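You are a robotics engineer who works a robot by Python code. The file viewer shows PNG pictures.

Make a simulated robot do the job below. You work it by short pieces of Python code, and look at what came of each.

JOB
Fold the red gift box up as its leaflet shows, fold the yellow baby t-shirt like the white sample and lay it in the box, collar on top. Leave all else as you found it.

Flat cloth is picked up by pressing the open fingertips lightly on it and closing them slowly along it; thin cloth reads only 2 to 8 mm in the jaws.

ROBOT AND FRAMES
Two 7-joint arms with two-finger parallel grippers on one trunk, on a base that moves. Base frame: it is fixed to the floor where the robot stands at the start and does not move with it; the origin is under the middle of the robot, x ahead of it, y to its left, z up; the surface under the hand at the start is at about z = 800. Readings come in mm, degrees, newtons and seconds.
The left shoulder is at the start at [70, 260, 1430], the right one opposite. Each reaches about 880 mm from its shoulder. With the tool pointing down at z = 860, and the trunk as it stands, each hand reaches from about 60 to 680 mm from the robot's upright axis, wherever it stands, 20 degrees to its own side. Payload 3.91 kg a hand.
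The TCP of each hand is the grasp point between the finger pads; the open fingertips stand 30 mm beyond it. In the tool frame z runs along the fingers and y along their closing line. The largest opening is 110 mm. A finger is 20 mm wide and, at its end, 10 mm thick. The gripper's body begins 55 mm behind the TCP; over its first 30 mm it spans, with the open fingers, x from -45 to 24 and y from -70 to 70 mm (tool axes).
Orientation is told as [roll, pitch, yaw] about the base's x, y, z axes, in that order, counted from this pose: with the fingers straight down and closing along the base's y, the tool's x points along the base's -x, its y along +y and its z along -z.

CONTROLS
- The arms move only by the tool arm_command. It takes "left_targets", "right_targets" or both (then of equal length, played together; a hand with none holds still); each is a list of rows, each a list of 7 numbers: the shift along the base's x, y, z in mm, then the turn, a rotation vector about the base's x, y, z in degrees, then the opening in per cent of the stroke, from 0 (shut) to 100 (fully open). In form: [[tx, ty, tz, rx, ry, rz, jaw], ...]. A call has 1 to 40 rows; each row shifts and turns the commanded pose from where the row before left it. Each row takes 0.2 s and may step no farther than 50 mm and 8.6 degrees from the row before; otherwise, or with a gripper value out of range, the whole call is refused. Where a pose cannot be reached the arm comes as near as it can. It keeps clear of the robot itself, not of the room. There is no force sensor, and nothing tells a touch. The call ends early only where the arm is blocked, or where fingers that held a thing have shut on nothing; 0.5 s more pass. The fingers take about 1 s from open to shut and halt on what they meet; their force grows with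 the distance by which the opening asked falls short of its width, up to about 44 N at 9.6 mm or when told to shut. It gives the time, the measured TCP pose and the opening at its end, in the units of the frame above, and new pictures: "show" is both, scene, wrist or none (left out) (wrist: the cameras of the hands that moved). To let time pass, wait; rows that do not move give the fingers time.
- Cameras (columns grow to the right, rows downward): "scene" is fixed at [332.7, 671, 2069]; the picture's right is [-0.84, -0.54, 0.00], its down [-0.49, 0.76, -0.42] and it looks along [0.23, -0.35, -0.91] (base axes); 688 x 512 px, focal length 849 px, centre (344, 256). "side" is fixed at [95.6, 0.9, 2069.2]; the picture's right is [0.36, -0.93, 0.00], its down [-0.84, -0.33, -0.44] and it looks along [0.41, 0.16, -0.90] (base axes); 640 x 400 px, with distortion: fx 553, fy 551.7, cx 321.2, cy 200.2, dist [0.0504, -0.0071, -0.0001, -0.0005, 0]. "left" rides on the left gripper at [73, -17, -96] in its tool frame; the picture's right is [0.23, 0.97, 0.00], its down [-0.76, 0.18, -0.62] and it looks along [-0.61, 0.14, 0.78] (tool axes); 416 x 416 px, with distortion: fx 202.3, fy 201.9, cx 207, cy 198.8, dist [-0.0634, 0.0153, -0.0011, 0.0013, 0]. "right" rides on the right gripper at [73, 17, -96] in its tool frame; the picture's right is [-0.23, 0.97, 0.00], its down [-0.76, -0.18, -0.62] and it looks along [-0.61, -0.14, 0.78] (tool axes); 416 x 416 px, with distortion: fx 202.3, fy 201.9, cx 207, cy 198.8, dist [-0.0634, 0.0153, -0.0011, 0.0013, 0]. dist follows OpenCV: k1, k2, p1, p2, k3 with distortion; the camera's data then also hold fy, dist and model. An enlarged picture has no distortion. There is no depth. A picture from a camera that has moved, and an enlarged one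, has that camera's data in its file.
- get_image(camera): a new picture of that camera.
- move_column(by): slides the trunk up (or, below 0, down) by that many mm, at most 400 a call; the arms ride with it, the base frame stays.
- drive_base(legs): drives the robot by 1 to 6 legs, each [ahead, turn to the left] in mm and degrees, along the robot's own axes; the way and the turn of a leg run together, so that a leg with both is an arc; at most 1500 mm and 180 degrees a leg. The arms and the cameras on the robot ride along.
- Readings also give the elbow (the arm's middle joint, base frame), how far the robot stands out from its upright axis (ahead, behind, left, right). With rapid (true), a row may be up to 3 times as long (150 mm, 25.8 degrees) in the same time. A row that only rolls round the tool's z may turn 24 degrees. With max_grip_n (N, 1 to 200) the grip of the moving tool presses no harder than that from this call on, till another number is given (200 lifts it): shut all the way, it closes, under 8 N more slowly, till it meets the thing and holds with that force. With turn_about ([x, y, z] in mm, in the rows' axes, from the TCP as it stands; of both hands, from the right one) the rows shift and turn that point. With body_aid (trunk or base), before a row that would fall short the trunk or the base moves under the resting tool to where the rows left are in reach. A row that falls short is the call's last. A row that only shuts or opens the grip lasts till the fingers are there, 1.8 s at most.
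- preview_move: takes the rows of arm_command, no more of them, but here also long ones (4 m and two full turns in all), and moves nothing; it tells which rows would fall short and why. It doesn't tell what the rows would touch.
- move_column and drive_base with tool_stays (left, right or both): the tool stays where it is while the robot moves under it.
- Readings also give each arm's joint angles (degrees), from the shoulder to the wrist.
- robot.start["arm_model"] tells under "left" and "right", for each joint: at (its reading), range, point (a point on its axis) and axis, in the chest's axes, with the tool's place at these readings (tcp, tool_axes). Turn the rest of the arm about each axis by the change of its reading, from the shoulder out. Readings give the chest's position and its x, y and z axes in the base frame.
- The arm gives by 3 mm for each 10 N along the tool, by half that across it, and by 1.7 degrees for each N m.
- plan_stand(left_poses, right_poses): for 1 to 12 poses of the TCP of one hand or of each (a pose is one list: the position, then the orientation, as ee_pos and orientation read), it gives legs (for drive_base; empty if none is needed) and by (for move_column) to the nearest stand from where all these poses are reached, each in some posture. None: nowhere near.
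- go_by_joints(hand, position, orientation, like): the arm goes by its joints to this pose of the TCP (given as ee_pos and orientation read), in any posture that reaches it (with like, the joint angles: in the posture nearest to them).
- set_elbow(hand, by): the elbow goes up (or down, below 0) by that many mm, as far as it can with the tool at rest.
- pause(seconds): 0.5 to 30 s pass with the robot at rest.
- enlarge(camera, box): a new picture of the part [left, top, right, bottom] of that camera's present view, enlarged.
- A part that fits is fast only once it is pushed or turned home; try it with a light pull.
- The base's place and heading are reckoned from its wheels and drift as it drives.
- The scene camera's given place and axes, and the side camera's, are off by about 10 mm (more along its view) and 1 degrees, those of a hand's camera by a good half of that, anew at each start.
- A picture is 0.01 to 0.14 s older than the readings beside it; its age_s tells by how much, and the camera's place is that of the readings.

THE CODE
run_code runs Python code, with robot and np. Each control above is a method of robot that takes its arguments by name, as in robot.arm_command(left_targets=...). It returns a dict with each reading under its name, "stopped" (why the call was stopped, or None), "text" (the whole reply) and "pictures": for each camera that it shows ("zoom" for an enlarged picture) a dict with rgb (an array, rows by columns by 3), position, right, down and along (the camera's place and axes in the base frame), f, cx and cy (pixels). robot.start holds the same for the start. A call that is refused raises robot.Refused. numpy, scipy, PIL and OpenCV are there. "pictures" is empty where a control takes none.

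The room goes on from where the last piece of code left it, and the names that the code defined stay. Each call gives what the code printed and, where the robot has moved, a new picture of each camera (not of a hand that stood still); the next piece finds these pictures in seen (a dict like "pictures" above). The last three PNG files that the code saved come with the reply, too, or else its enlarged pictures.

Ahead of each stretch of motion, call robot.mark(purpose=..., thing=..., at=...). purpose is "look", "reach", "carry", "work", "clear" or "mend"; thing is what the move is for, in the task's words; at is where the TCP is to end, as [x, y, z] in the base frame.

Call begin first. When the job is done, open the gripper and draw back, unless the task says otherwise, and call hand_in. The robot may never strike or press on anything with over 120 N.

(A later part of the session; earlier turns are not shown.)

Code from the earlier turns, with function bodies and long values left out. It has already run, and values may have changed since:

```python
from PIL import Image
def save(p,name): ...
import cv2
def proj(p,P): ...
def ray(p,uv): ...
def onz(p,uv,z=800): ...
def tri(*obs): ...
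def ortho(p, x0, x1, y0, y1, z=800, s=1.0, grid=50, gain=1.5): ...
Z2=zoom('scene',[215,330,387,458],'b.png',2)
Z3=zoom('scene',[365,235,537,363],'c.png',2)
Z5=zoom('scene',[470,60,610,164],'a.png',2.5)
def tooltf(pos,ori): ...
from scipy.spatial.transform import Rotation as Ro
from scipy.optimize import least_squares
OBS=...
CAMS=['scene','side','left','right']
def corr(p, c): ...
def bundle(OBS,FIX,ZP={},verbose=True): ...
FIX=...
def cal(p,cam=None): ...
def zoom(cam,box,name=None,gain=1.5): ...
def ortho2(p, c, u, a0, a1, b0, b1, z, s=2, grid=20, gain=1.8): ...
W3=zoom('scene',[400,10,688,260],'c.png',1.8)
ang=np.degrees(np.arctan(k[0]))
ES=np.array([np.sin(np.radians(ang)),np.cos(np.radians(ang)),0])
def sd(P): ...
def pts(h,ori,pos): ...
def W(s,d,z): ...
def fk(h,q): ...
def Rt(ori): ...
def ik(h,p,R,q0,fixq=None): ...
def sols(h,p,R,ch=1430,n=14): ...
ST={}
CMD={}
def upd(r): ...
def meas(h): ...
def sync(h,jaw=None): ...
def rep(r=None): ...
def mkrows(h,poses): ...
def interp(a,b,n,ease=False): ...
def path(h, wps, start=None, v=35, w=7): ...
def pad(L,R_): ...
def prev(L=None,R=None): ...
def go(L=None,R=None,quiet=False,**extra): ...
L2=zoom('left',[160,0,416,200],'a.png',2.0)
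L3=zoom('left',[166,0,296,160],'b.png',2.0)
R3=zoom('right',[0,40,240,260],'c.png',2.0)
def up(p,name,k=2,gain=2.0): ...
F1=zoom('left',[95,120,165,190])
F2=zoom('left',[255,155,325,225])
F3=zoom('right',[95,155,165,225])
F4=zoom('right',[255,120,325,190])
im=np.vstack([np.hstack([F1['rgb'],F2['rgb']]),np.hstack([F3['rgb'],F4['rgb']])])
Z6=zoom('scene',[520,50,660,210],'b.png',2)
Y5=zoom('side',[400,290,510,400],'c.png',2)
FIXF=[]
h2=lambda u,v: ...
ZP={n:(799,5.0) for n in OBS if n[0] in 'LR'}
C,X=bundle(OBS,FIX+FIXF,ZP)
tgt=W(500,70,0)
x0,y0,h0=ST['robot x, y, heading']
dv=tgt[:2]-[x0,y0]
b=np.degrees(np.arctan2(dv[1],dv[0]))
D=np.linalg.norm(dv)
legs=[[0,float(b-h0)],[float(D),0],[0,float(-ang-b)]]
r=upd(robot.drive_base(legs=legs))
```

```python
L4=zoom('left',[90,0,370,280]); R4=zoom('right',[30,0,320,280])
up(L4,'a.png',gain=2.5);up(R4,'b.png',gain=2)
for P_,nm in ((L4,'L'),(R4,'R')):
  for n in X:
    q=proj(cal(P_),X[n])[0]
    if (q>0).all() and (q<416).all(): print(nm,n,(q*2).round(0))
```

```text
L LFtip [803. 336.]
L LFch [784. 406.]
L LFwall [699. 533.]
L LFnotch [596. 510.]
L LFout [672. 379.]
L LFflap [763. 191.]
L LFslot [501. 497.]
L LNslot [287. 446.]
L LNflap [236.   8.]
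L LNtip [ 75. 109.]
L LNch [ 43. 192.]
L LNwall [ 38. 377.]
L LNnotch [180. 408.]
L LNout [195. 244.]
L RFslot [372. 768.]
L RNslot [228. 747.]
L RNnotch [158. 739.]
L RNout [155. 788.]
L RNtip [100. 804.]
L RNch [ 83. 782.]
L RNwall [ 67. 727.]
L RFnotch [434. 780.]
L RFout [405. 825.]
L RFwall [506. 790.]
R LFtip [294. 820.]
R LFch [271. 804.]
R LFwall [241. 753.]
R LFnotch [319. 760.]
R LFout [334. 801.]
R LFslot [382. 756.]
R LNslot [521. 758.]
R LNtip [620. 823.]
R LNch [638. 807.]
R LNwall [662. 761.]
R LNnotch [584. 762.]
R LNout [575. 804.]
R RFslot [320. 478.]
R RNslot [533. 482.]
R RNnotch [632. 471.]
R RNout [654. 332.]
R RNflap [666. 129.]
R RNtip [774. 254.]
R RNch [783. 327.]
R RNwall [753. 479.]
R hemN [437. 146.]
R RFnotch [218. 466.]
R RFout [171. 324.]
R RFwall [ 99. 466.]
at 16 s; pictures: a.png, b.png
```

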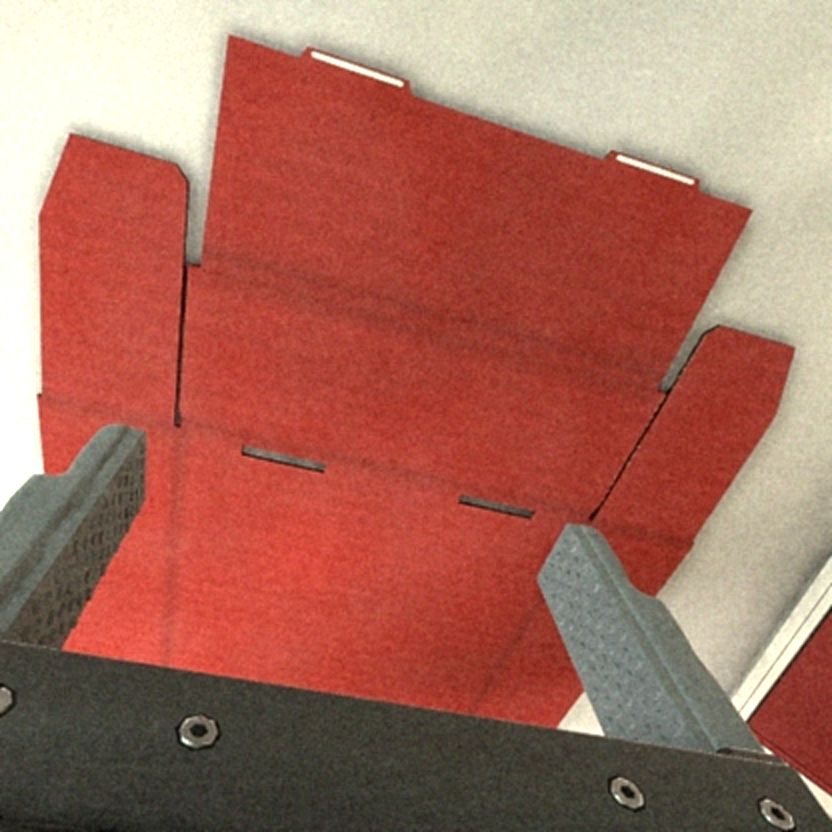

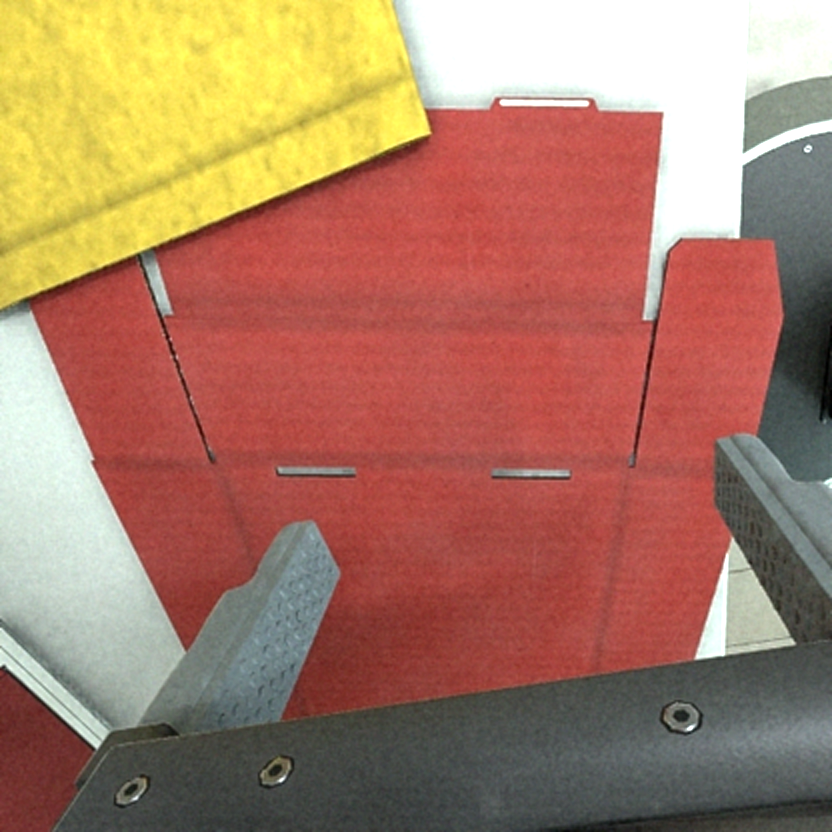

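```python
L4['ep']=1;R4['ep']=1
for n,uv in dict(LFtip=(795,348),LFch=(776,414),LFwall=(693,541),LFnotch=(592,518),LFout=(666,391),LFflap=(753,209),LFslot=(496,507),LNslot=(283,460),LNflap=(230,35),LNtip=(71,134),LNch=(40,213),LNwall=(37,393),LNnotch=(177,424),LNout=(188,264)).items(): OBS[n].append((L4,h2(*uv)))
for n,uv in dict(RFslot=(316,471),RNslot=(531,474),RNnotch=(632,466),RNout=(654,322),RNflap=(662,112),RNtip=(774,240),RNch=(784,315),hemN=(431,134),RFnotch=(213,461),RFout=(167,316),RFwall=(91,460)).items(): OBS[n].append((R4,h2(*uv)))
PIV=np.array([600,260,0.])
def drift(P,D): # room -> reckoned
    return Ro.from_euler('z',D[2],degrees=True).apply(P-PIV)+PIV+[D[0],D[1],0]
names=list(OBS)
def res(x):
    Cc={k:x[6*i:6*i+6] for i,k in enumerate(CAMS)}; D=x[24:27]; XX=x[27:].reshape(-1,3); r=[]; cache={}
    def cc(p):
        if id(p) not in cache: cache[id(p)]=corr(p,Cc[p['cam']])
        return cache[id(p)]
    for n,P in zip(names,XX):
        for p,uv in OBS[n]: r+=list((proj(cc(p),drift(P,D) if p.get('ep') else P)[0]-uv)/1.0)
    for p,uv,P,s in FIX+FIXF: r+=list((proj(cc(p),P)[0]-uv)/s)
    for k in CAMS: r+=list(Cc[k]/(np.array([7,7,12,.7,.7,.7]) if k in('scene','side') else np.array([3,3,5,.4,.4,.4])))
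    zz=np.array([P[2] for n,P in zip(names,XX) if n[0] in 'LR']); r+=list((zz-zz.mean())/0.7)
    return np.array(r)
s=least_squares(res,np.r_[np.concatenate([C[k] for k in CAMS]),0,0,0,np.concatenate([X[n] for n in names])],loss='soft_l1',f_scale=2)
C={k:s.x[6*i:6*i+6] for i,k in enumerate(CAMS)}; DR=s.x[24:27]; X=dict(zip(names,s.x[27:].reshape(-1,3)))
print(s.cost,{k:v.round(2) for k,v in C.items()},DR.round(2))
def cal(p,cam=None):
    cam=cam or p['cam']; q=corr(p,C[cam])
    if cam in('scene','side'):
        q['position']=drift(q['position'],DR); Rz=Ro.from_euler('z',DR[2],degrees=True)
        for k in('right','down','along'): q[k]=Rz.apply(q[k])
    return q
XN={n:drift(P,DR) for n,P in X.items()}
cen=np.mean([XN[n] for n in ('LFnotch','LNnotch','RFnotch','RNnotch','LFslot','LNslot','RFslot','RNslot')],0)
u=(XN['LFslot']+XN['LNslot']-XN['RFslot']-XN['RNslot']); u[2]=0; u/=np.linalg.norm(u); v=np.array([u[1],-u[0],0])
print(sd(cen),np.degrees(np.arctan2(u[0],u[1])))
for n in XN: print(n,np.round([(XN[n]-cen)@u,(XN[n]-cen)@v,XN[n][2]],1))
print('edge',sd(onz(cal(Z2),(467,512),798)),sd(onz(cal(Z3),(688,237),798)),sd(onz(cal(R4),h2(748,10),798)),sd(onz(cal(R4),h2(724,650),798)))
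```

```text
54.40897566150607 {'scene': array([-2.76, -2.07,  7.74, -0.31, -0.82,  0.31]), 'side': array([ 0.89, -1.11, 15.38, -0.06,  0.07,  0.65]), 'left': array([-2.84,  1.94, -5.01,  0.14,  0.09, -0.25]), 'right': array([-0.22,  0.88, -7.17,  0.36,  0.32, -0.67])} [-1.62 -3.73  0.4 ]
[431.7 486.4 800.9] 30.723866968068297
LFtip [200.4 133.5 800.8]
LFch [175.9 145.5 800.6]
LFwall [112.2 151.2 800.1]
LFnotch [113.1  95.2 801.1]
LFout [173.5  95.2 800.3]
LFflap [235.3  88.1 800.6]
LFslot [108.6  49.7 801. ]
LNslot [108.9 -49.7 801.4]
LNflap [235.4 -87.4 800.7]
LNtip [ 201.2 -133.6  800.5]
LNch [ 176.5 -145.1  800.4]
LNwall [ 112.7 -151.5  800.6]
LNnotch [114.  -95.4 801.1]
LNout [173.8 -95.  800.6]
RFslot [-108.8   49.6  800.8]
RNslot [-108.7  -49.7  801.1]
RNnotch [-113.8  -95.6  800.7]
RNout [-173.7  -95.2  800.3]
RNflap [-235.2  -87.8  800.5]
RNtip [-201.1 -133.6  800.9]
RNch [-176.5 -145.   800.6]
RNwall [-112.2 -151.3  801. ]
hemN [-229.5  -13.9  805.8]
RFnotch [-113.4   95.9  800.3]
RFout [-174.3   94.   801.1]
RFwall [-112.7  151.1  800.4]
lantern [-389.3  189.1  798.3]
collarN [-541.4  175.2  802.1]
cuffN1 [-419.6    7.2  806.1]
cuffN2 [-501.3  -14.1  802.8]
pitN [-423.8   45.4  801.3]
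edge [611.  324.1 798. ] [195.1 323.9 798. ] [202.9 323.8 798. ] [474.4 323.2 798. ]
at 16 s; pictures: none, as the robot has not moved
```

```python
BOX={'c':cen*[1,1,0],'u':u.copy()}
def B(a,b,z):
    u=BOX['u']; v=np.array([u[1],-u[0],0]); return BOX['c']+a*u+b*v+np.array([0,0,z])
def ab(P):
    u=BOX['u']; v=np.array([u[1],-u[0],0]); d=np.array(P)-BOX['c']; return np.array([d@u,d@v,d[2]]).round(1)
def byaw(): return -np.degrees(np.arctan2(BOX['u'][0],BOX['u'][1]))
def RB(yaw): return Rt([0,0,byaw()+yaw])
def mark(purpose,thing,at): robot.mark(purpose=purpose,thing=thing,at=[float(x) for x in at])
L=path('left',[(B(70,0,850),RB(-90),100,4),(B(70,0,834),None,None,2),(B(70,0,827.5),None,None,2)])
if prev(L):
    mark('reach','red gift box',L[-1][0]); r=go(L)
```

```text
preview: every row is in reach
left sdz [500.9 501.8 832.9] err(s,d,z) [0.8 0.2 5.4] rot err [ 0.1 -0.1  0.2] grip 110.1 q [58, -5, -111, 59, -59, -19, 53]
right sdz [298.5 414.6 930. ] err(s,d,z) [ 0.2 -1.   0.4] rot err [-0.  -0.1  0. ] grip 110.1 q [65, 29, -111, 115, -68, -33, 83]
at 18 s; pictures: scene, left, side
```

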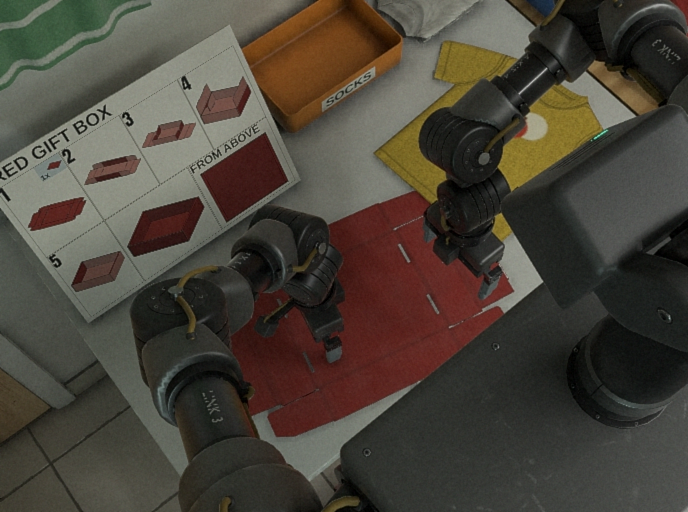

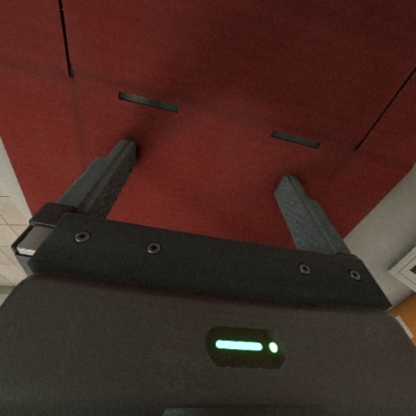

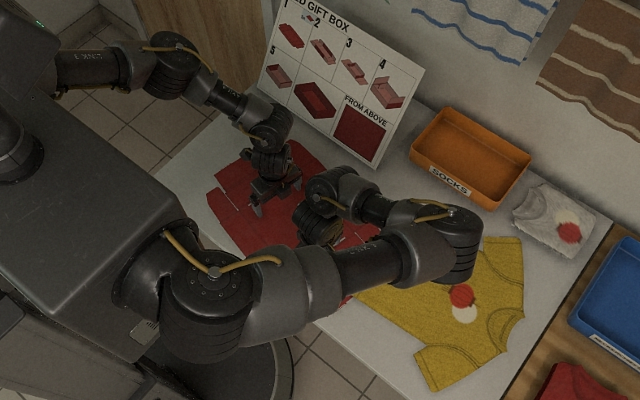

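```python
BOX={'c':W(520,452,0),'u':ES.copy()}
L=path('left',[(CMD['left'][0]+[0,0,2],None,None,1)])
L+=interp(L[-1],[B(70,0,829.5),RB(-90),100],8,True)
if prev(L):
    mark('carry','red gift box',L[-1][0]); r=go(L)
```

```text
preview: every row is in reach
left sdz [589.2 451.7 833. ] err(s,d,z) [-0.8 -0.3  3.5] rot err [-0.2  0.1  0.2] grip 109.8 q [56, 11, -110, 82, -59, -30, 68]
right sdz [297.5 415.3 929.6] err(s,d,z) [-0.8 -0.3  0. ] rot err [ 0.1 -0.1  0. ] grip 110.1 q [65, 29, -111, 114, -67, -33, 83]
at 21 s; pictures: scene, left, side
```

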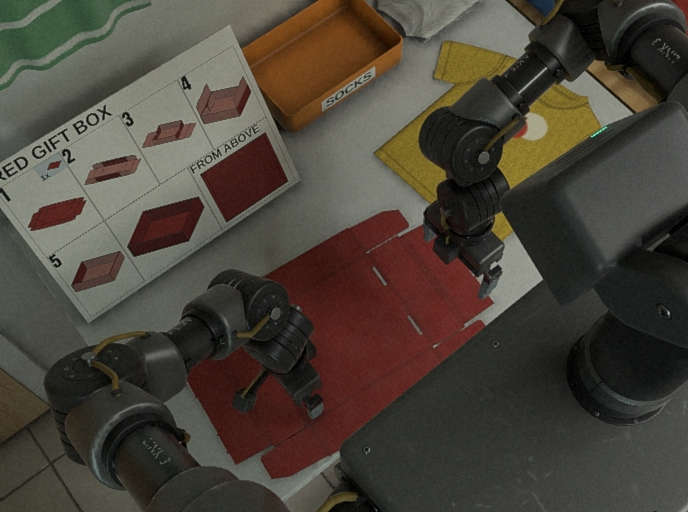

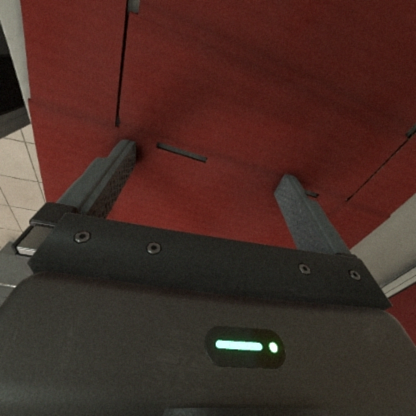

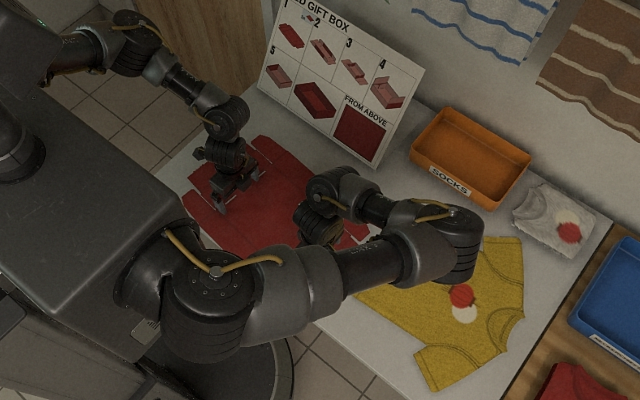

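```python
ZB=802.5
MP=dict(tip=(201,133.6),ch=(176.4,145.2),wall=(112.4,151.3),notch=(113.6,95.5),out=(173.8,95),flap=(235.3,87.8),slot=(108.8,49.7))
def mp(n):
    a,b=MP[n[2:]]; return (a if n[0]=='L' else -a),(b if n[1]=='F' else -b)
def fitbox(obs,z=None,setit=True):
    def f(x):
        c=W(x[0],x[1],0); t=np.radians(ang-x[2]); u=np.array([np.sin(t),np.cos(t),0]); v=np.array([u[1],-u[0],0]); r=[]
        for p,n,uv in obs:
            a,b=mp(n) if isinstance(n,str) else n[:2]; zz=(x[3] if z is None else z)+(0 if isinstance(n,str) or len(n)<3 else n[2])
            r+=list(proj(cal(p),c+a*u+b*v+[0,0,zz])[0]-uv)
        r.append((x[3]-ZB)*0.1)
        return np.array(r)
    c0=sd(BOX['c']); s=least_squares(f,[c0[0],c0[1],ang+byaw(),ZB]); x=s.x
    print('box s,d,rot,z',x.round(2),'res',s.fun[:-1].round(1))
    t=np.radians(ang-x[2])
    if setit: BOX.update(c=W(x[0],x[1],0),u=np.array([np.sin(t),np.cos(t),0]))
    return x
R5=zoom('right',[30,0,320,280]); L5=zoom('left',[0,0,416,260]); Z7=zoom('scene',[170,190,520,490],'c.png',2)
up(R5,'a.png',gain=2);up(L5,'b.png',gain=2.5)
```

```text
at 21 s; pictures: c.png, a.png, b.png
```

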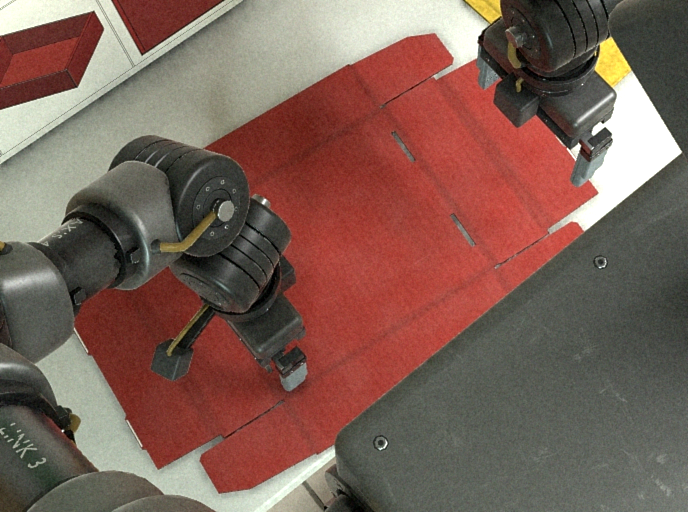

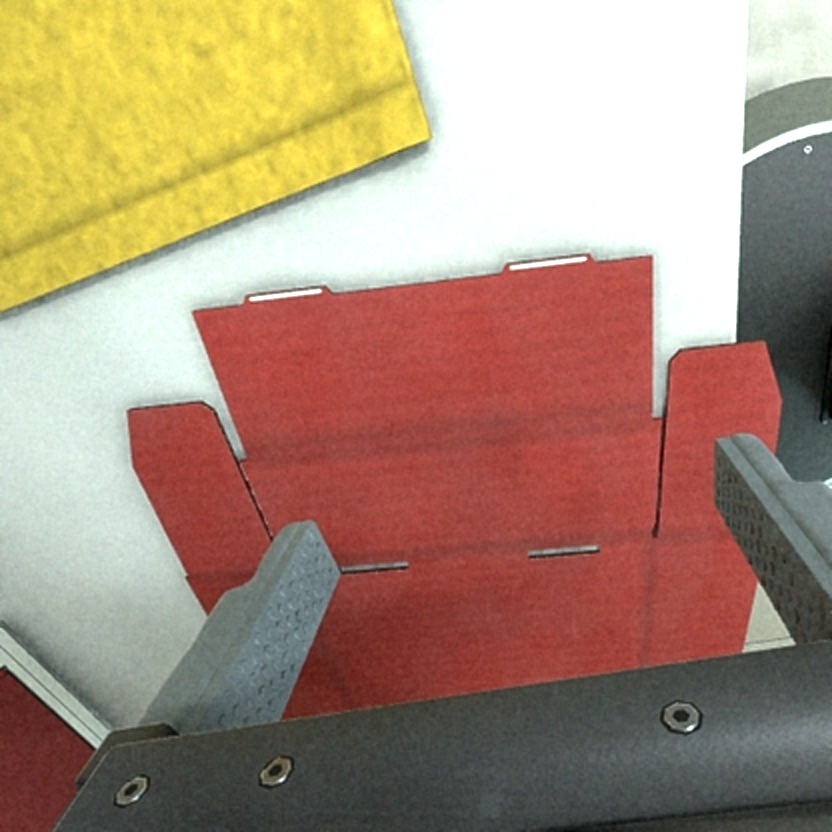

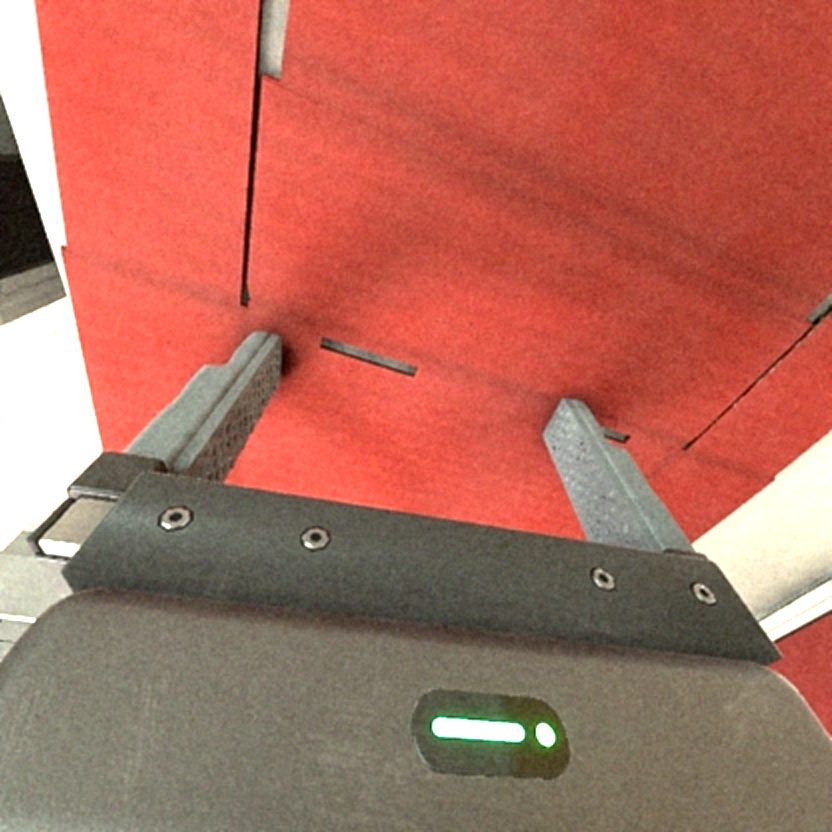

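```python
oR=[(R5,n,h2(*uv)) for n,uv in dict(RFflap=(192,311),RNflap=(653,255),RNtip=(766,341),RNch=(781,397),RFtip=(128,410),RFch=(133,466),RFwall=(185,577),RNnotch=(656,536),RNslot=(564,551),RNout=(663,418),RFout=(241,460)).items()]
oL=[(L5,n,h2(*uv)) for n,uv in dict(LNwall=(62,247),LNnotch=(245,303),LNslot=(369,357),LNout=(260,73),LFnotch=(685,448),LFout=(814,323),LFwall=(775,480)).items()]
fitbox(oR,setit=False);fitbox(oL,setit=False);x=fitbox(oR+oL)
print(ab(meas('left')[0]))
```

```text
box s,d,rot,z [484.43 465.98  -5.81 800.47] res [ 0.1 -0.   0.  -0.  -0.4 -0.1  0.9  1.2 -0.1  0.2 -0.1 -0.2  0.5  0.1
 -0.2 -0.7  0.2 -0.3 -0.4 -0.3 -0.5  0.1]
box s,d,rot,z [484.22 466.3   -5.9  800.83] res [-0.7 -0.3 -0.6 -0.1  0.  -0.3  0.8  0.6  0.4 -0.1 -0.7  0.   0.8 -0. ]
box s,d,rot,z [484.28 466.24  -5.89 800.69] res [-0.1 -0.3  0.1  0.  -0.3  0.   1.   1.3 -0.4 -0.  -0.5 -0.4  0.1  0.
 -0.3 -0.6  0.1 -0.3 -0.4 -0.2 -0.7 -0.  -0.7 -0.4 -0.6 -0.3 -0.1 -0.5
  0.6  0.5  0.3 -0.3 -0.9 -0.2  0.7 -0.2]
[102.9 -25.3 833. ]
at 21 s; pictures: none, as the robot has not moved
```

```python
Z0=800.8; TIP=32.2; ZUP=np.array([0,0,1.])
def uv_(): u=BOX['u']; return u,np.array([u[1],-u[0],0])
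def padpose(E,n,theta,xdir,jaw=100):
    # E: centre of the active pad's tip edge; n: horizontal push direction (pad normal); theta: pad faces up by theta
    t=np.radians(theta); nn=n*np.cos(t)+ZUP*np.sin(t); z=n*np.sin(t)-ZUP*np.cos(t); y=np.cross(z,xdir)
    return [E+nn*(jaw*1.1/2)-z*TIP,np.stack([xdir,y,z],1),jaw]
def wallpose(side,a,r_b,r_z,theta,jaw=100,xs=-1):
    # side -1 near, +1 far; r_b outward from crease, r_z above the blank's top
    u,v=uv_(); return padpose(B(a,side*(93.8+r_b),Z0+r_z),-side*v,theta,xs*u,jaw)
TH=15; m=12; A_=-80
def arcpt(phi,Rr,m,th):
    p=np.radians(phi); t=np.radians(th); return Rr*np.cos(p)-m*np.sin(t), -0.7+Rr*np.sin(p)-m*np.cos(t)
b0,z0=arcpt(0,57.5+7,m,TH)
p1=wallpose(-1,A_,b0+4,35,TH); p2=wallpose(-1,A_,b0,z0,TH)
Rp=path('right',[(*p1,7),(*p2,3)])
L=path('left',[(CMD['left'][0]+[0,0,9],None,None,1),(B(70,0,838),RB(-90),68,3),(B(70,0,826),None,None,2)])
full=Rp+[wallpose(-1,A_,*arcpt(ph,55,m,TH),TH) for ph in range(0,51,10)]+[wallpose(-1,A_,44*np.cos(np.radians(ph)),44*np.sin(np.radians(ph)),TH) for ph in range(55,126,10)]
prev(L,full)
print(sd(p2[0]),sd(B(A_,-151.3,0)))
```

```text
preview: every row is in reach
[416.  348.2 833.8] [420.2 307.5   0. ]
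at 21 s; pictures: scene, side
```

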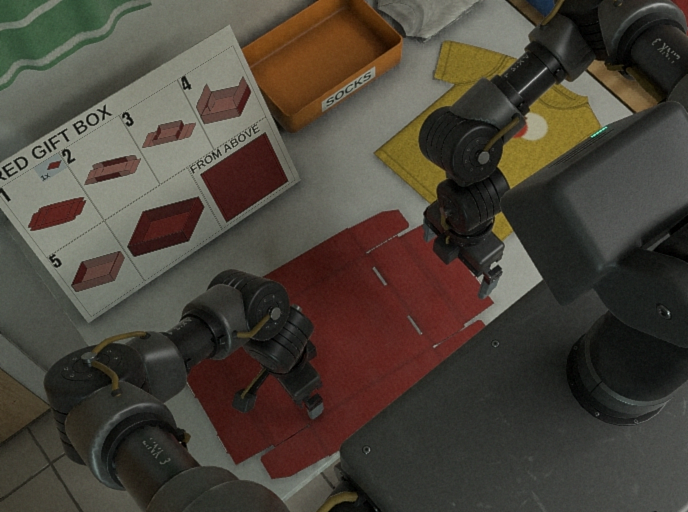

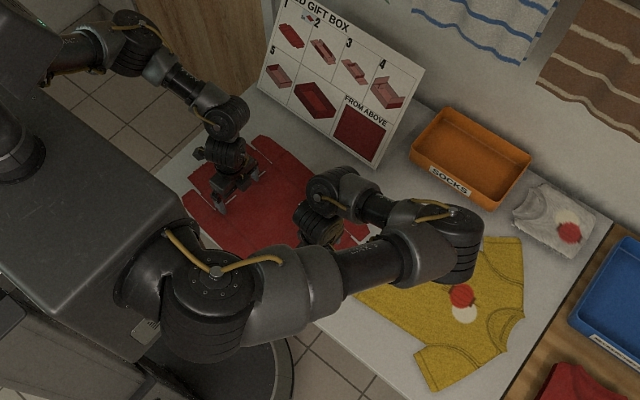

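```python
L=path('left',[(CMD['left'][0]+[0,0,9],None,None,1),(B(80,-8,841),RB(-90),68,2),(B(70,0,838),None,68,3),(B(70,0,826),None,None,3)])
mark('reach','red gift box',p2[0]); r=go(L,Rp)
print(ab(meas('left')[0]),ab(meas('right')[0]))
```

```text
left sdz [554.9 473.4 832.8] err(s,d,z) [ 1.  -0.   6.8] rot err [ 0.1 -0.   0. ] grip 74.4 q [57, 5, -110, 74, -59, -26, 62]
right sdz [416.3 347.  833.9] err(s,d,z) [ 0.3 -1.3  0.1] rot err [-0.2 -0.1  0.1] grip 110.1 q [51, 4, -124, 99, -66, -58, 106]
[ 7.100e+01 -1.000e-01  8.328e+02] [ -79.8 -111.7  833.9]
at 23 s; pictures: scene, right, left, side
```

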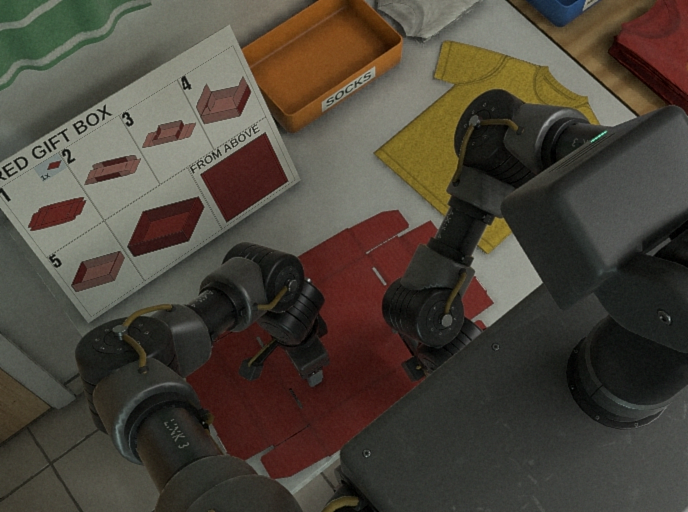

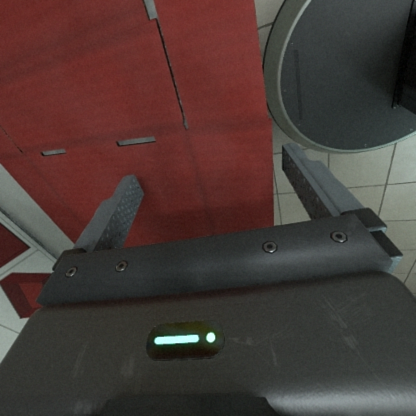

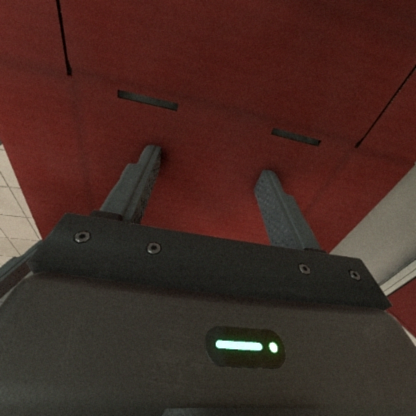

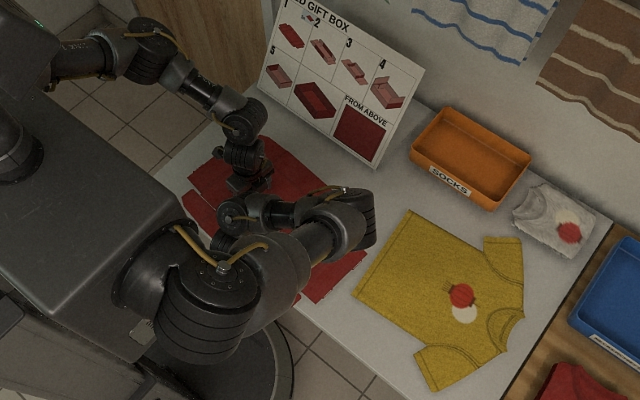

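```python
ANG=dict(N=0,F=0,LN=0,LF=0,RN=0,RF=0,Lo=0,Lt=0,Li=0,Ro=0,Rt=0,Ri=0)
def panels(A):
    out={}; rd=np.radians
    out['base']=[(116.5,93.8,0),(116.5,-93.8,0),(-116.5,-93.8,0),(-116.5,93.8,0)]
    for sn,sb in (('N',-1),('F',1)):
        w=np.array([0,sb*np.cos(rd(A[sn])),np.sin(rd(A[sn]))]); nin=np.array([0,-sb*np.sin(rd(A[sn])),np.cos(rd(A[sn]))]); o=np.array([0,sb*93.8,0]); ea=np.array([1.,0,0])
        out[sn]=[o+112.4*ea,o+112.4*ea+57.5*w,o-112.4*ea+57.5*w,o-112.4*ea]
        for en,sa in (('L',1),('R',-1)):
            e=sa*ea*np.cos(rd(A[en+sn]))+nin*np.sin(rd(A[en+sn])); oo=o+sa*112.4*ea
            out[en+sn]=[oo+l*e+h*w for l,h in ((0,3),(85,3),(88.6,6.5),(88.6,39.8),(64,51.4),(0,55.5))]
    for en,sa in (('L',1),('R',-1)):
        o=np.array([sa*116.5,0,0]); t=0; eb=np.array([0,1.,0])
        for k,l,w0,w1 in (('o',57.3,95,95),('t',6,91.3,91.2),('i',55.5,91.2,87.8)):
            t+=A[en+k]; d=np.array([sa*np.cos(rd(t)),0,np.sin(rd(t))]); o2=o+l*d
            out[en+k]=[o+w0*eb,o2+w1*eb,o2-w1*eb,o-w0*eb]; o=o2
    for sa in(1,-1):
        for sb in(1,-1): out['s%d%d'%(sa,sb)]=[(sa*106.5,sb*31.7,0),(sa*111,sb*31.7,0),(sa*111,sb*67.7,0),(sa*106.5,sb*67.7,0)]
    return {k:np.array(v_,float) for k,v_ in out.items()}
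def Bw(q): return np.array([B(a,b,Z0+z) for a,b,z in np.atleast_2d(q)])
def overlay(p,name,A=None,k=2,gain=2.2,cam=None):
    im=cv2.resize(p['rgb'],None,fx=k,fy=k,interpolation=cv2.INTER_CUBIC); im=np.clip(im*float(gain),0,255).astype(np.uint8); q=cal(p,cam)
    for n,P in panels(A or ANG).items():
        for i in range(len(P)):
            seg=Bw(np.linspace(P[i],P[(i+1)%len(P)],25)); dd=(seg-q['position']); ok=(dd@q['along'])>0.45*np.linalg.norm(dd,axis=1)
            uv=(proj(q,seg)+.5)*k-.5
            for w,o in zip(uv,ok):
                if o and abs(w).max()<5000: cv2.circle(im,(int(round(w[0])),int(round(w[1]))),1,(0,255,255),-1)
    if name: Image.fromarray(im).save(name)
    return im
def snap(cam):
    p=robot.get_image(camera=cam)['pictures'][cam]; p['cam']=cam; return p
Rp=[wallpose(-1,A_,*arcpt(0,56,m,TH),TH)]+[wallpose(-1,A_,*arcpt(ph,55,m,TH),TH) for ph in (3,8,14,21,29,37,45)]
mark('work','red gift box',Rp[-1][0]); r=go(None,Rp)
ANG['N']=45
overlay(snap('right'),'a.png'); overlay(snap('left'),'b.png');
```

```text
left sdz [553.3 475.  832.9] err(s,d,z) [-0.6  1.6  6.9] rot err [0.  0.  0.5] grip 74.1 q [57, 5, -109, 74, -59, -26, 62]
right sdz [412.2 370.6 872.6] err(s,d,z) [-1.2 -3.1 -0.1] rot err [-0.2  0.4  0.4] grip 110.1 q [55, 5, -120, 104, -75, -55, 112]
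at 25 s; pictures: scene, right, side, a.png, b.png
```

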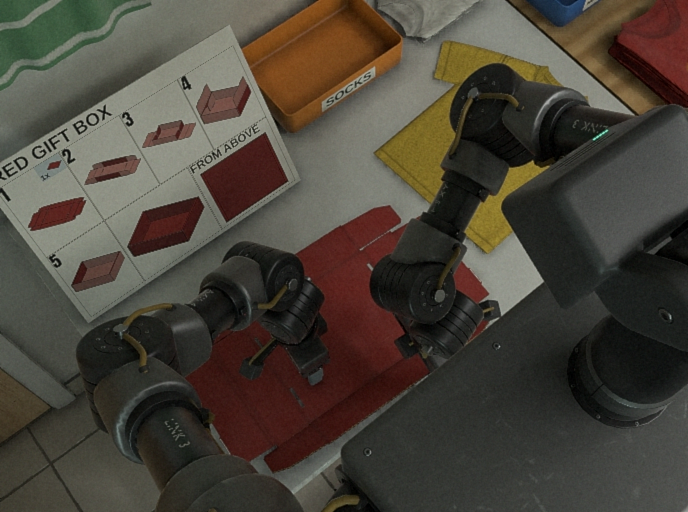

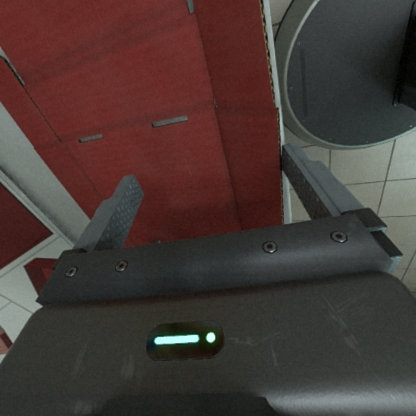

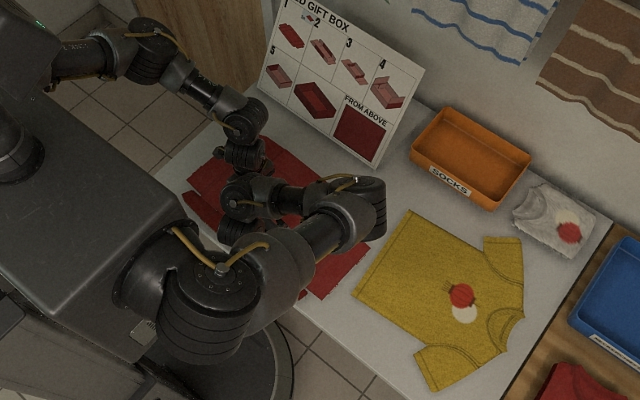

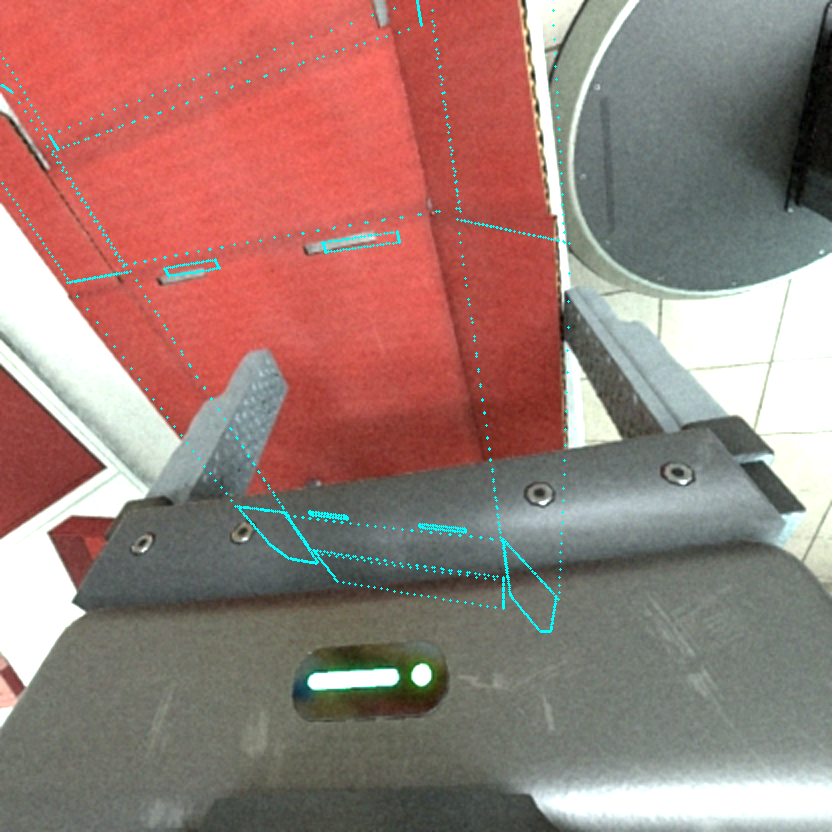

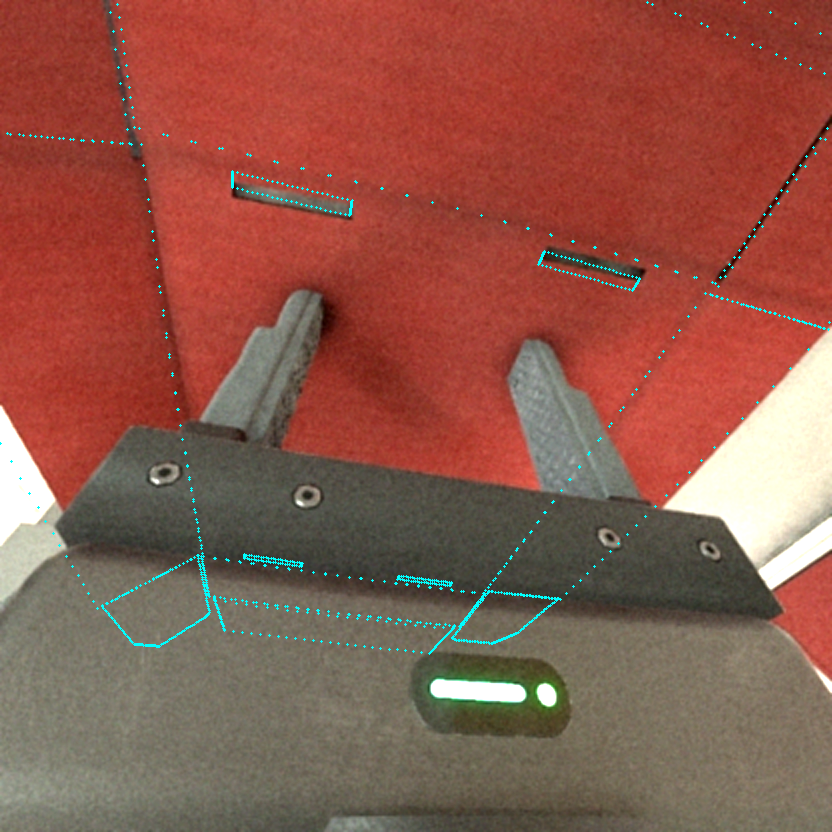

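```python
pr=snap('right');pl=snap('left')
fitbox([(pr,'RNslot',h2(341,243)),(pr,'RFslot',h2(183,275)),(pr,'RFwall',h2(71,297)),(pl,'LNslot',h2(292,201)),(pl,'LFslot',h2(594,266)),(pl,'LFnotch',h2(718,283))],z=Z0)
def fitang(keys,obs):
    # obs: (pic,panel,vertex index,uv)
    def f(x):
        A=dict(ANG); A.update(zip(keys,x)); P=panels(A)
        return np.concatenate([proj(cal(p),Bw(P[n][i]))[0]-uv for p,n,i,uv in obs])
    s=least_squares(f,[ANG[k] for k in keys]); ANG.update(zip(keys,s.x)); print(dict(zip(keys,s.x.round(1))),s.fun.round(1))
fitang(['N'],[(pr,'N',2,h2(553,215))])
p,R=meas('right'); print('tip',ab(p+R@[0,55,TIP]))
Zs=zoom('scene',[180,200,520,490]); overlay(Zs,'a.png',k=1.5); overlay(pr,'b.png'); zoom('right',[240,80,380,240],'c.png',2.5);
```

```text
box s,d,rot,z [484.29 470.65  -3.65 802.5 ] res [ 0.1 -0.9 -0.9 -0.5 -2.5 -2.   0.  -1.1 -0.3 -0.7  0.2 -1.5]
{'N': np.float64(36.9)} [1.6 2.8]
tip [ -77.1 -140.2  827.5]
at 25 s; pictures: a.png, b.png, c.png
```

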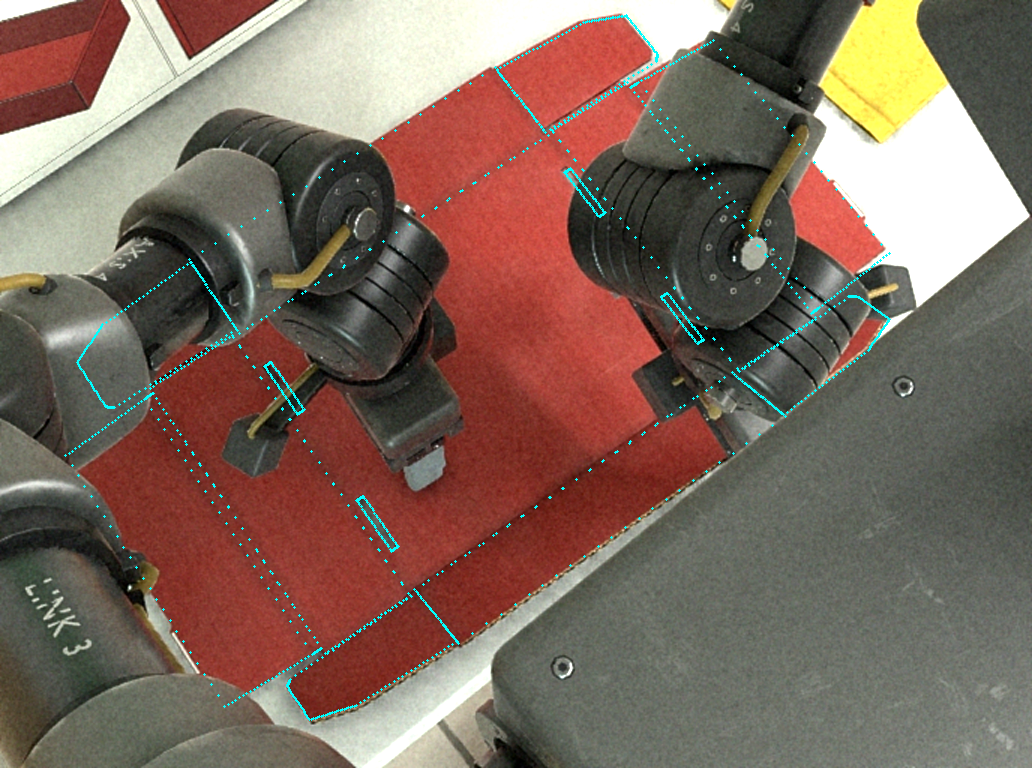

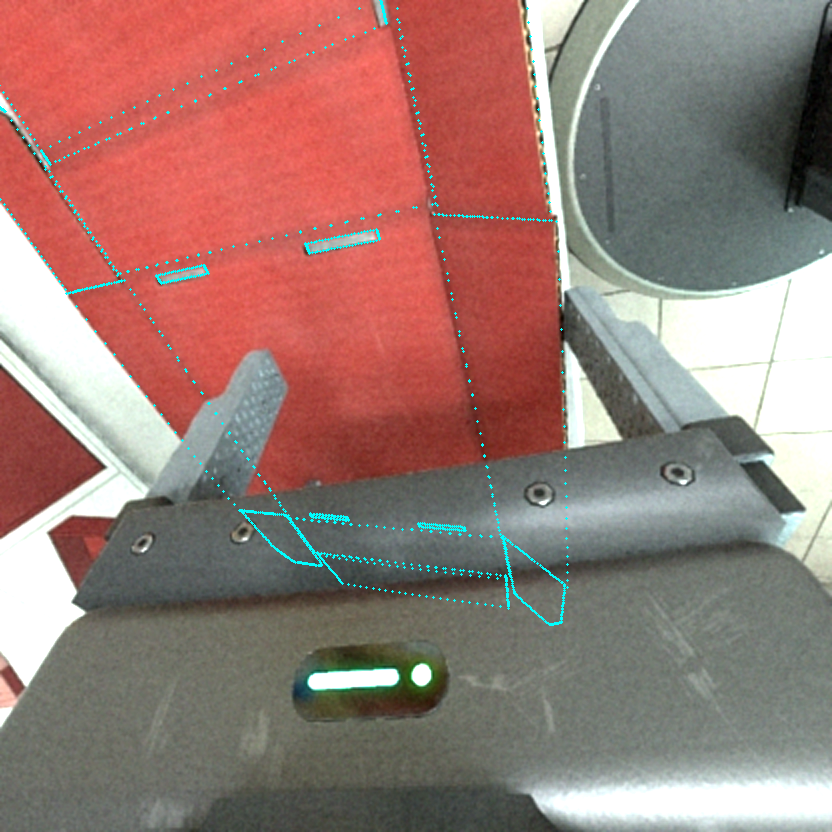

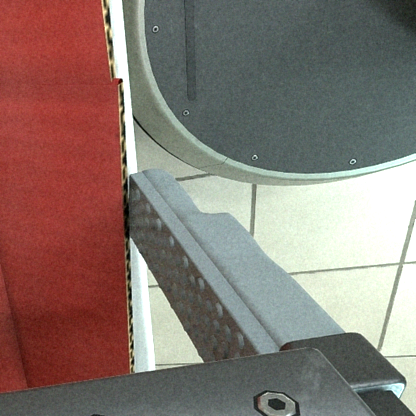

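```python
A_=-77
def tiparc(ph,r=49.5,t=1.0):
    p=np.radians(ph); return r*np.cos(p)+t*np.sin(p), -0.7+r*np.sin(p)-t*np.cos(p)
Rp=[wallpose(-1,A_,*arcpt(ph,57,8,TH),TH) for ph in (41,48,56,65,74)]+[wallpose(-1,A_,*tiparc(ph),TH) for ph in (84,94,104,112,118)]
print([ (ab(p[0]+p[1]@[0,55,TIP])-[0,0,Z0]).round(0).tolist() for p in [CMD['right']]+Rp])
L=path('left',[(CMD['left'][0]+[0,0,-3],None,None,1)])
mark('work','red gift box',Rp[-1][0]); r=go(L,Rp)
ANG['N']=118
pr=snap('right');pl=snap('left');overlay(pr,'a.png'); overlay(pl,'b.png');
```

```text
[[-75.0, -137.0, 27.0], [-77.0, -135.0, 29.0], [-77.0, -130.0, 34.0], [-77.0, -124.0, 39.0], [-77.0, -116.0, 43.0], [-77.0, -107.0, 46.0], [-77.0, -100.0, 48.0], [-77.0, -91.0, 49.0], [-77.0, -83.0, 48.0], [-77.0, -76.0, 46.0], [-77.0, -71.0, 44.0]]
left sdz [553.3 475.1 832.8] err(s,d,z) [-0.7  1.7  9.8] rot err [-0.1  0.   0.7] grip 74.1 q [57, 5, -109, 74, -59, -26, 62]
right sdz [409.7 436.1 892.2] err(s,d,z) [ 0.6 -3.   2.6] rot err [0.5 0.4 0. ] grip 110.1 q [62, 9, -116, 102, -67, -48, 98]
at 28 s; pictures: scene, right, side, a.png, b.png
```

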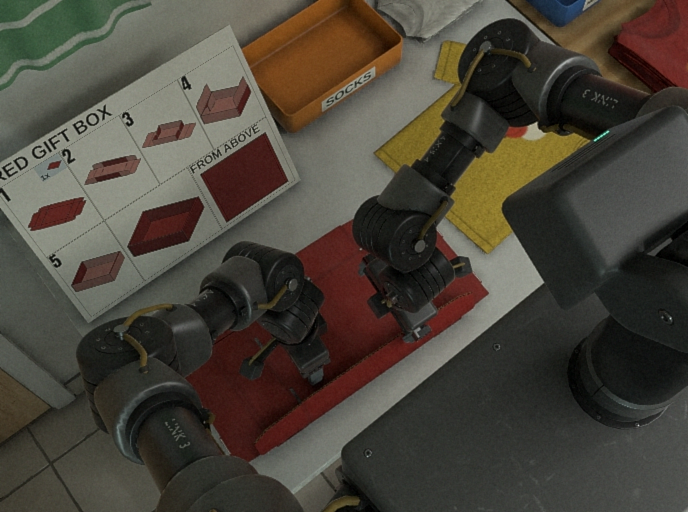

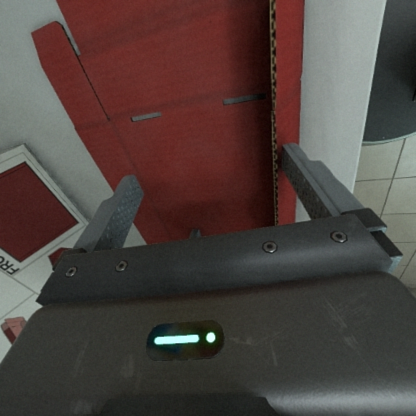

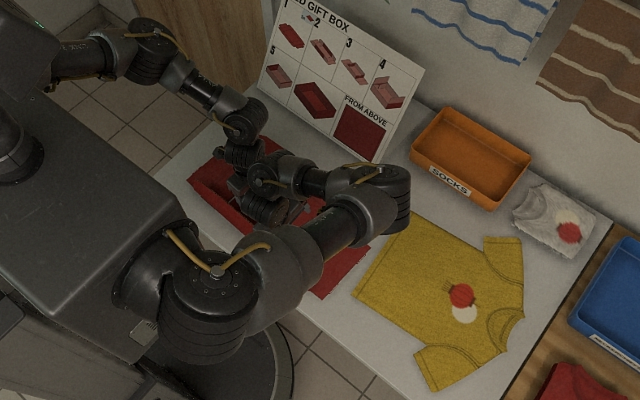

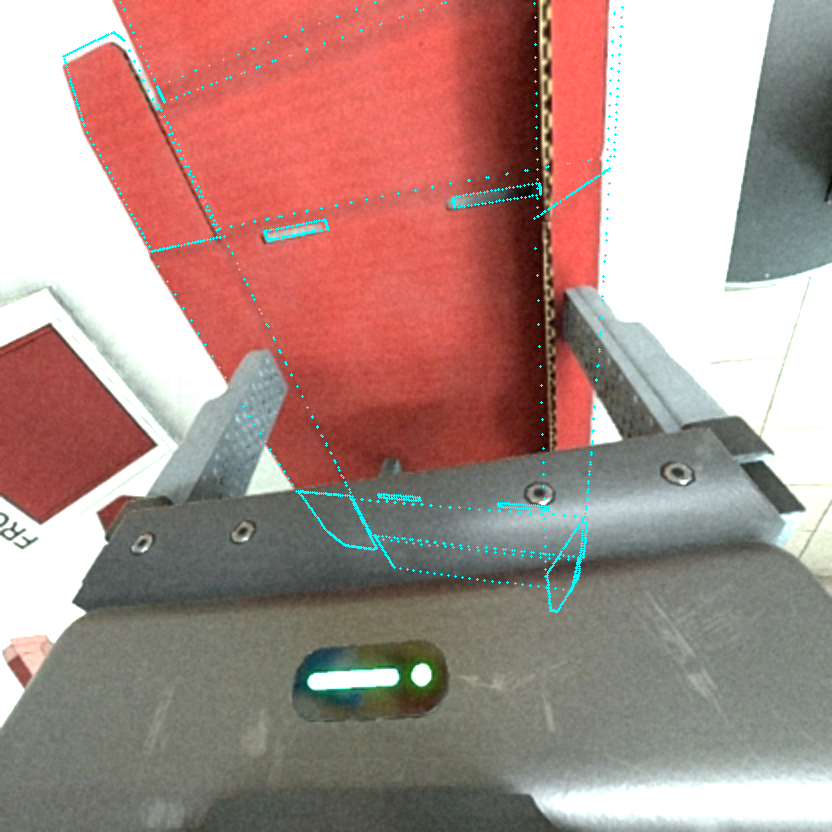

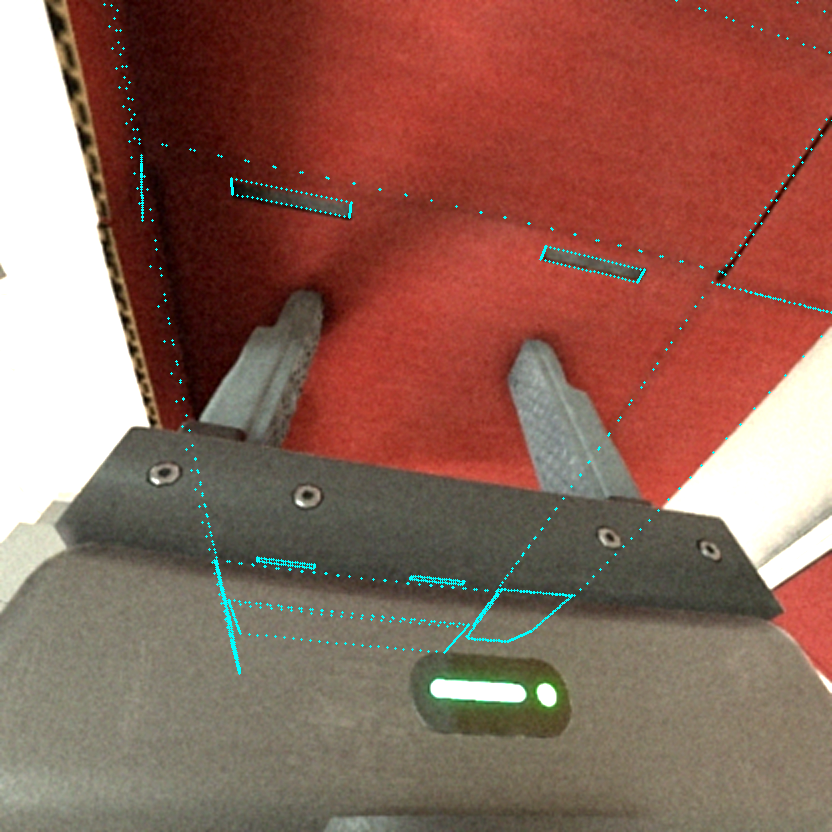

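```python
fitang(['N'],[(pl,'N',1,h2(104,225))])
Rp=[wallpose(-1,A_,*tiparc(ph),TH) for ph in (105,90,75,62)]
mark('clear','red gift box',Rp[-1][0]); r=go(None,Rp)
ANG['N']=80
pr=snap('right');pl=snap('left');overlay(pr,'a.png'); overlay(pl,'b.png'); Zs=zoom('scene',[180,200,520,490]); overlay(Zs,'c.png',k=1.5);
```

```text
{'N': np.float64(111.8)} [ 0.2 -3.3]
left sdz [553.3 475.1 832.8] err(s,d,z) [-0.7  1.7  9.8] rot err [-0.1  0.   0.7] grip 74.1 q [57, 5, -109, 74, -59, -26, 62]
right sdz [411.8 391.2 888.8] err(s,d,z) [-0.3 -1.6  0.1] rot err [ 0.1 -0.2  0. ] grip 110.1 q [59, 6, -119, 106, -74, -53, 110]
at 30 s; pictures: scene, right, side, a.png, b.png, c.png
```

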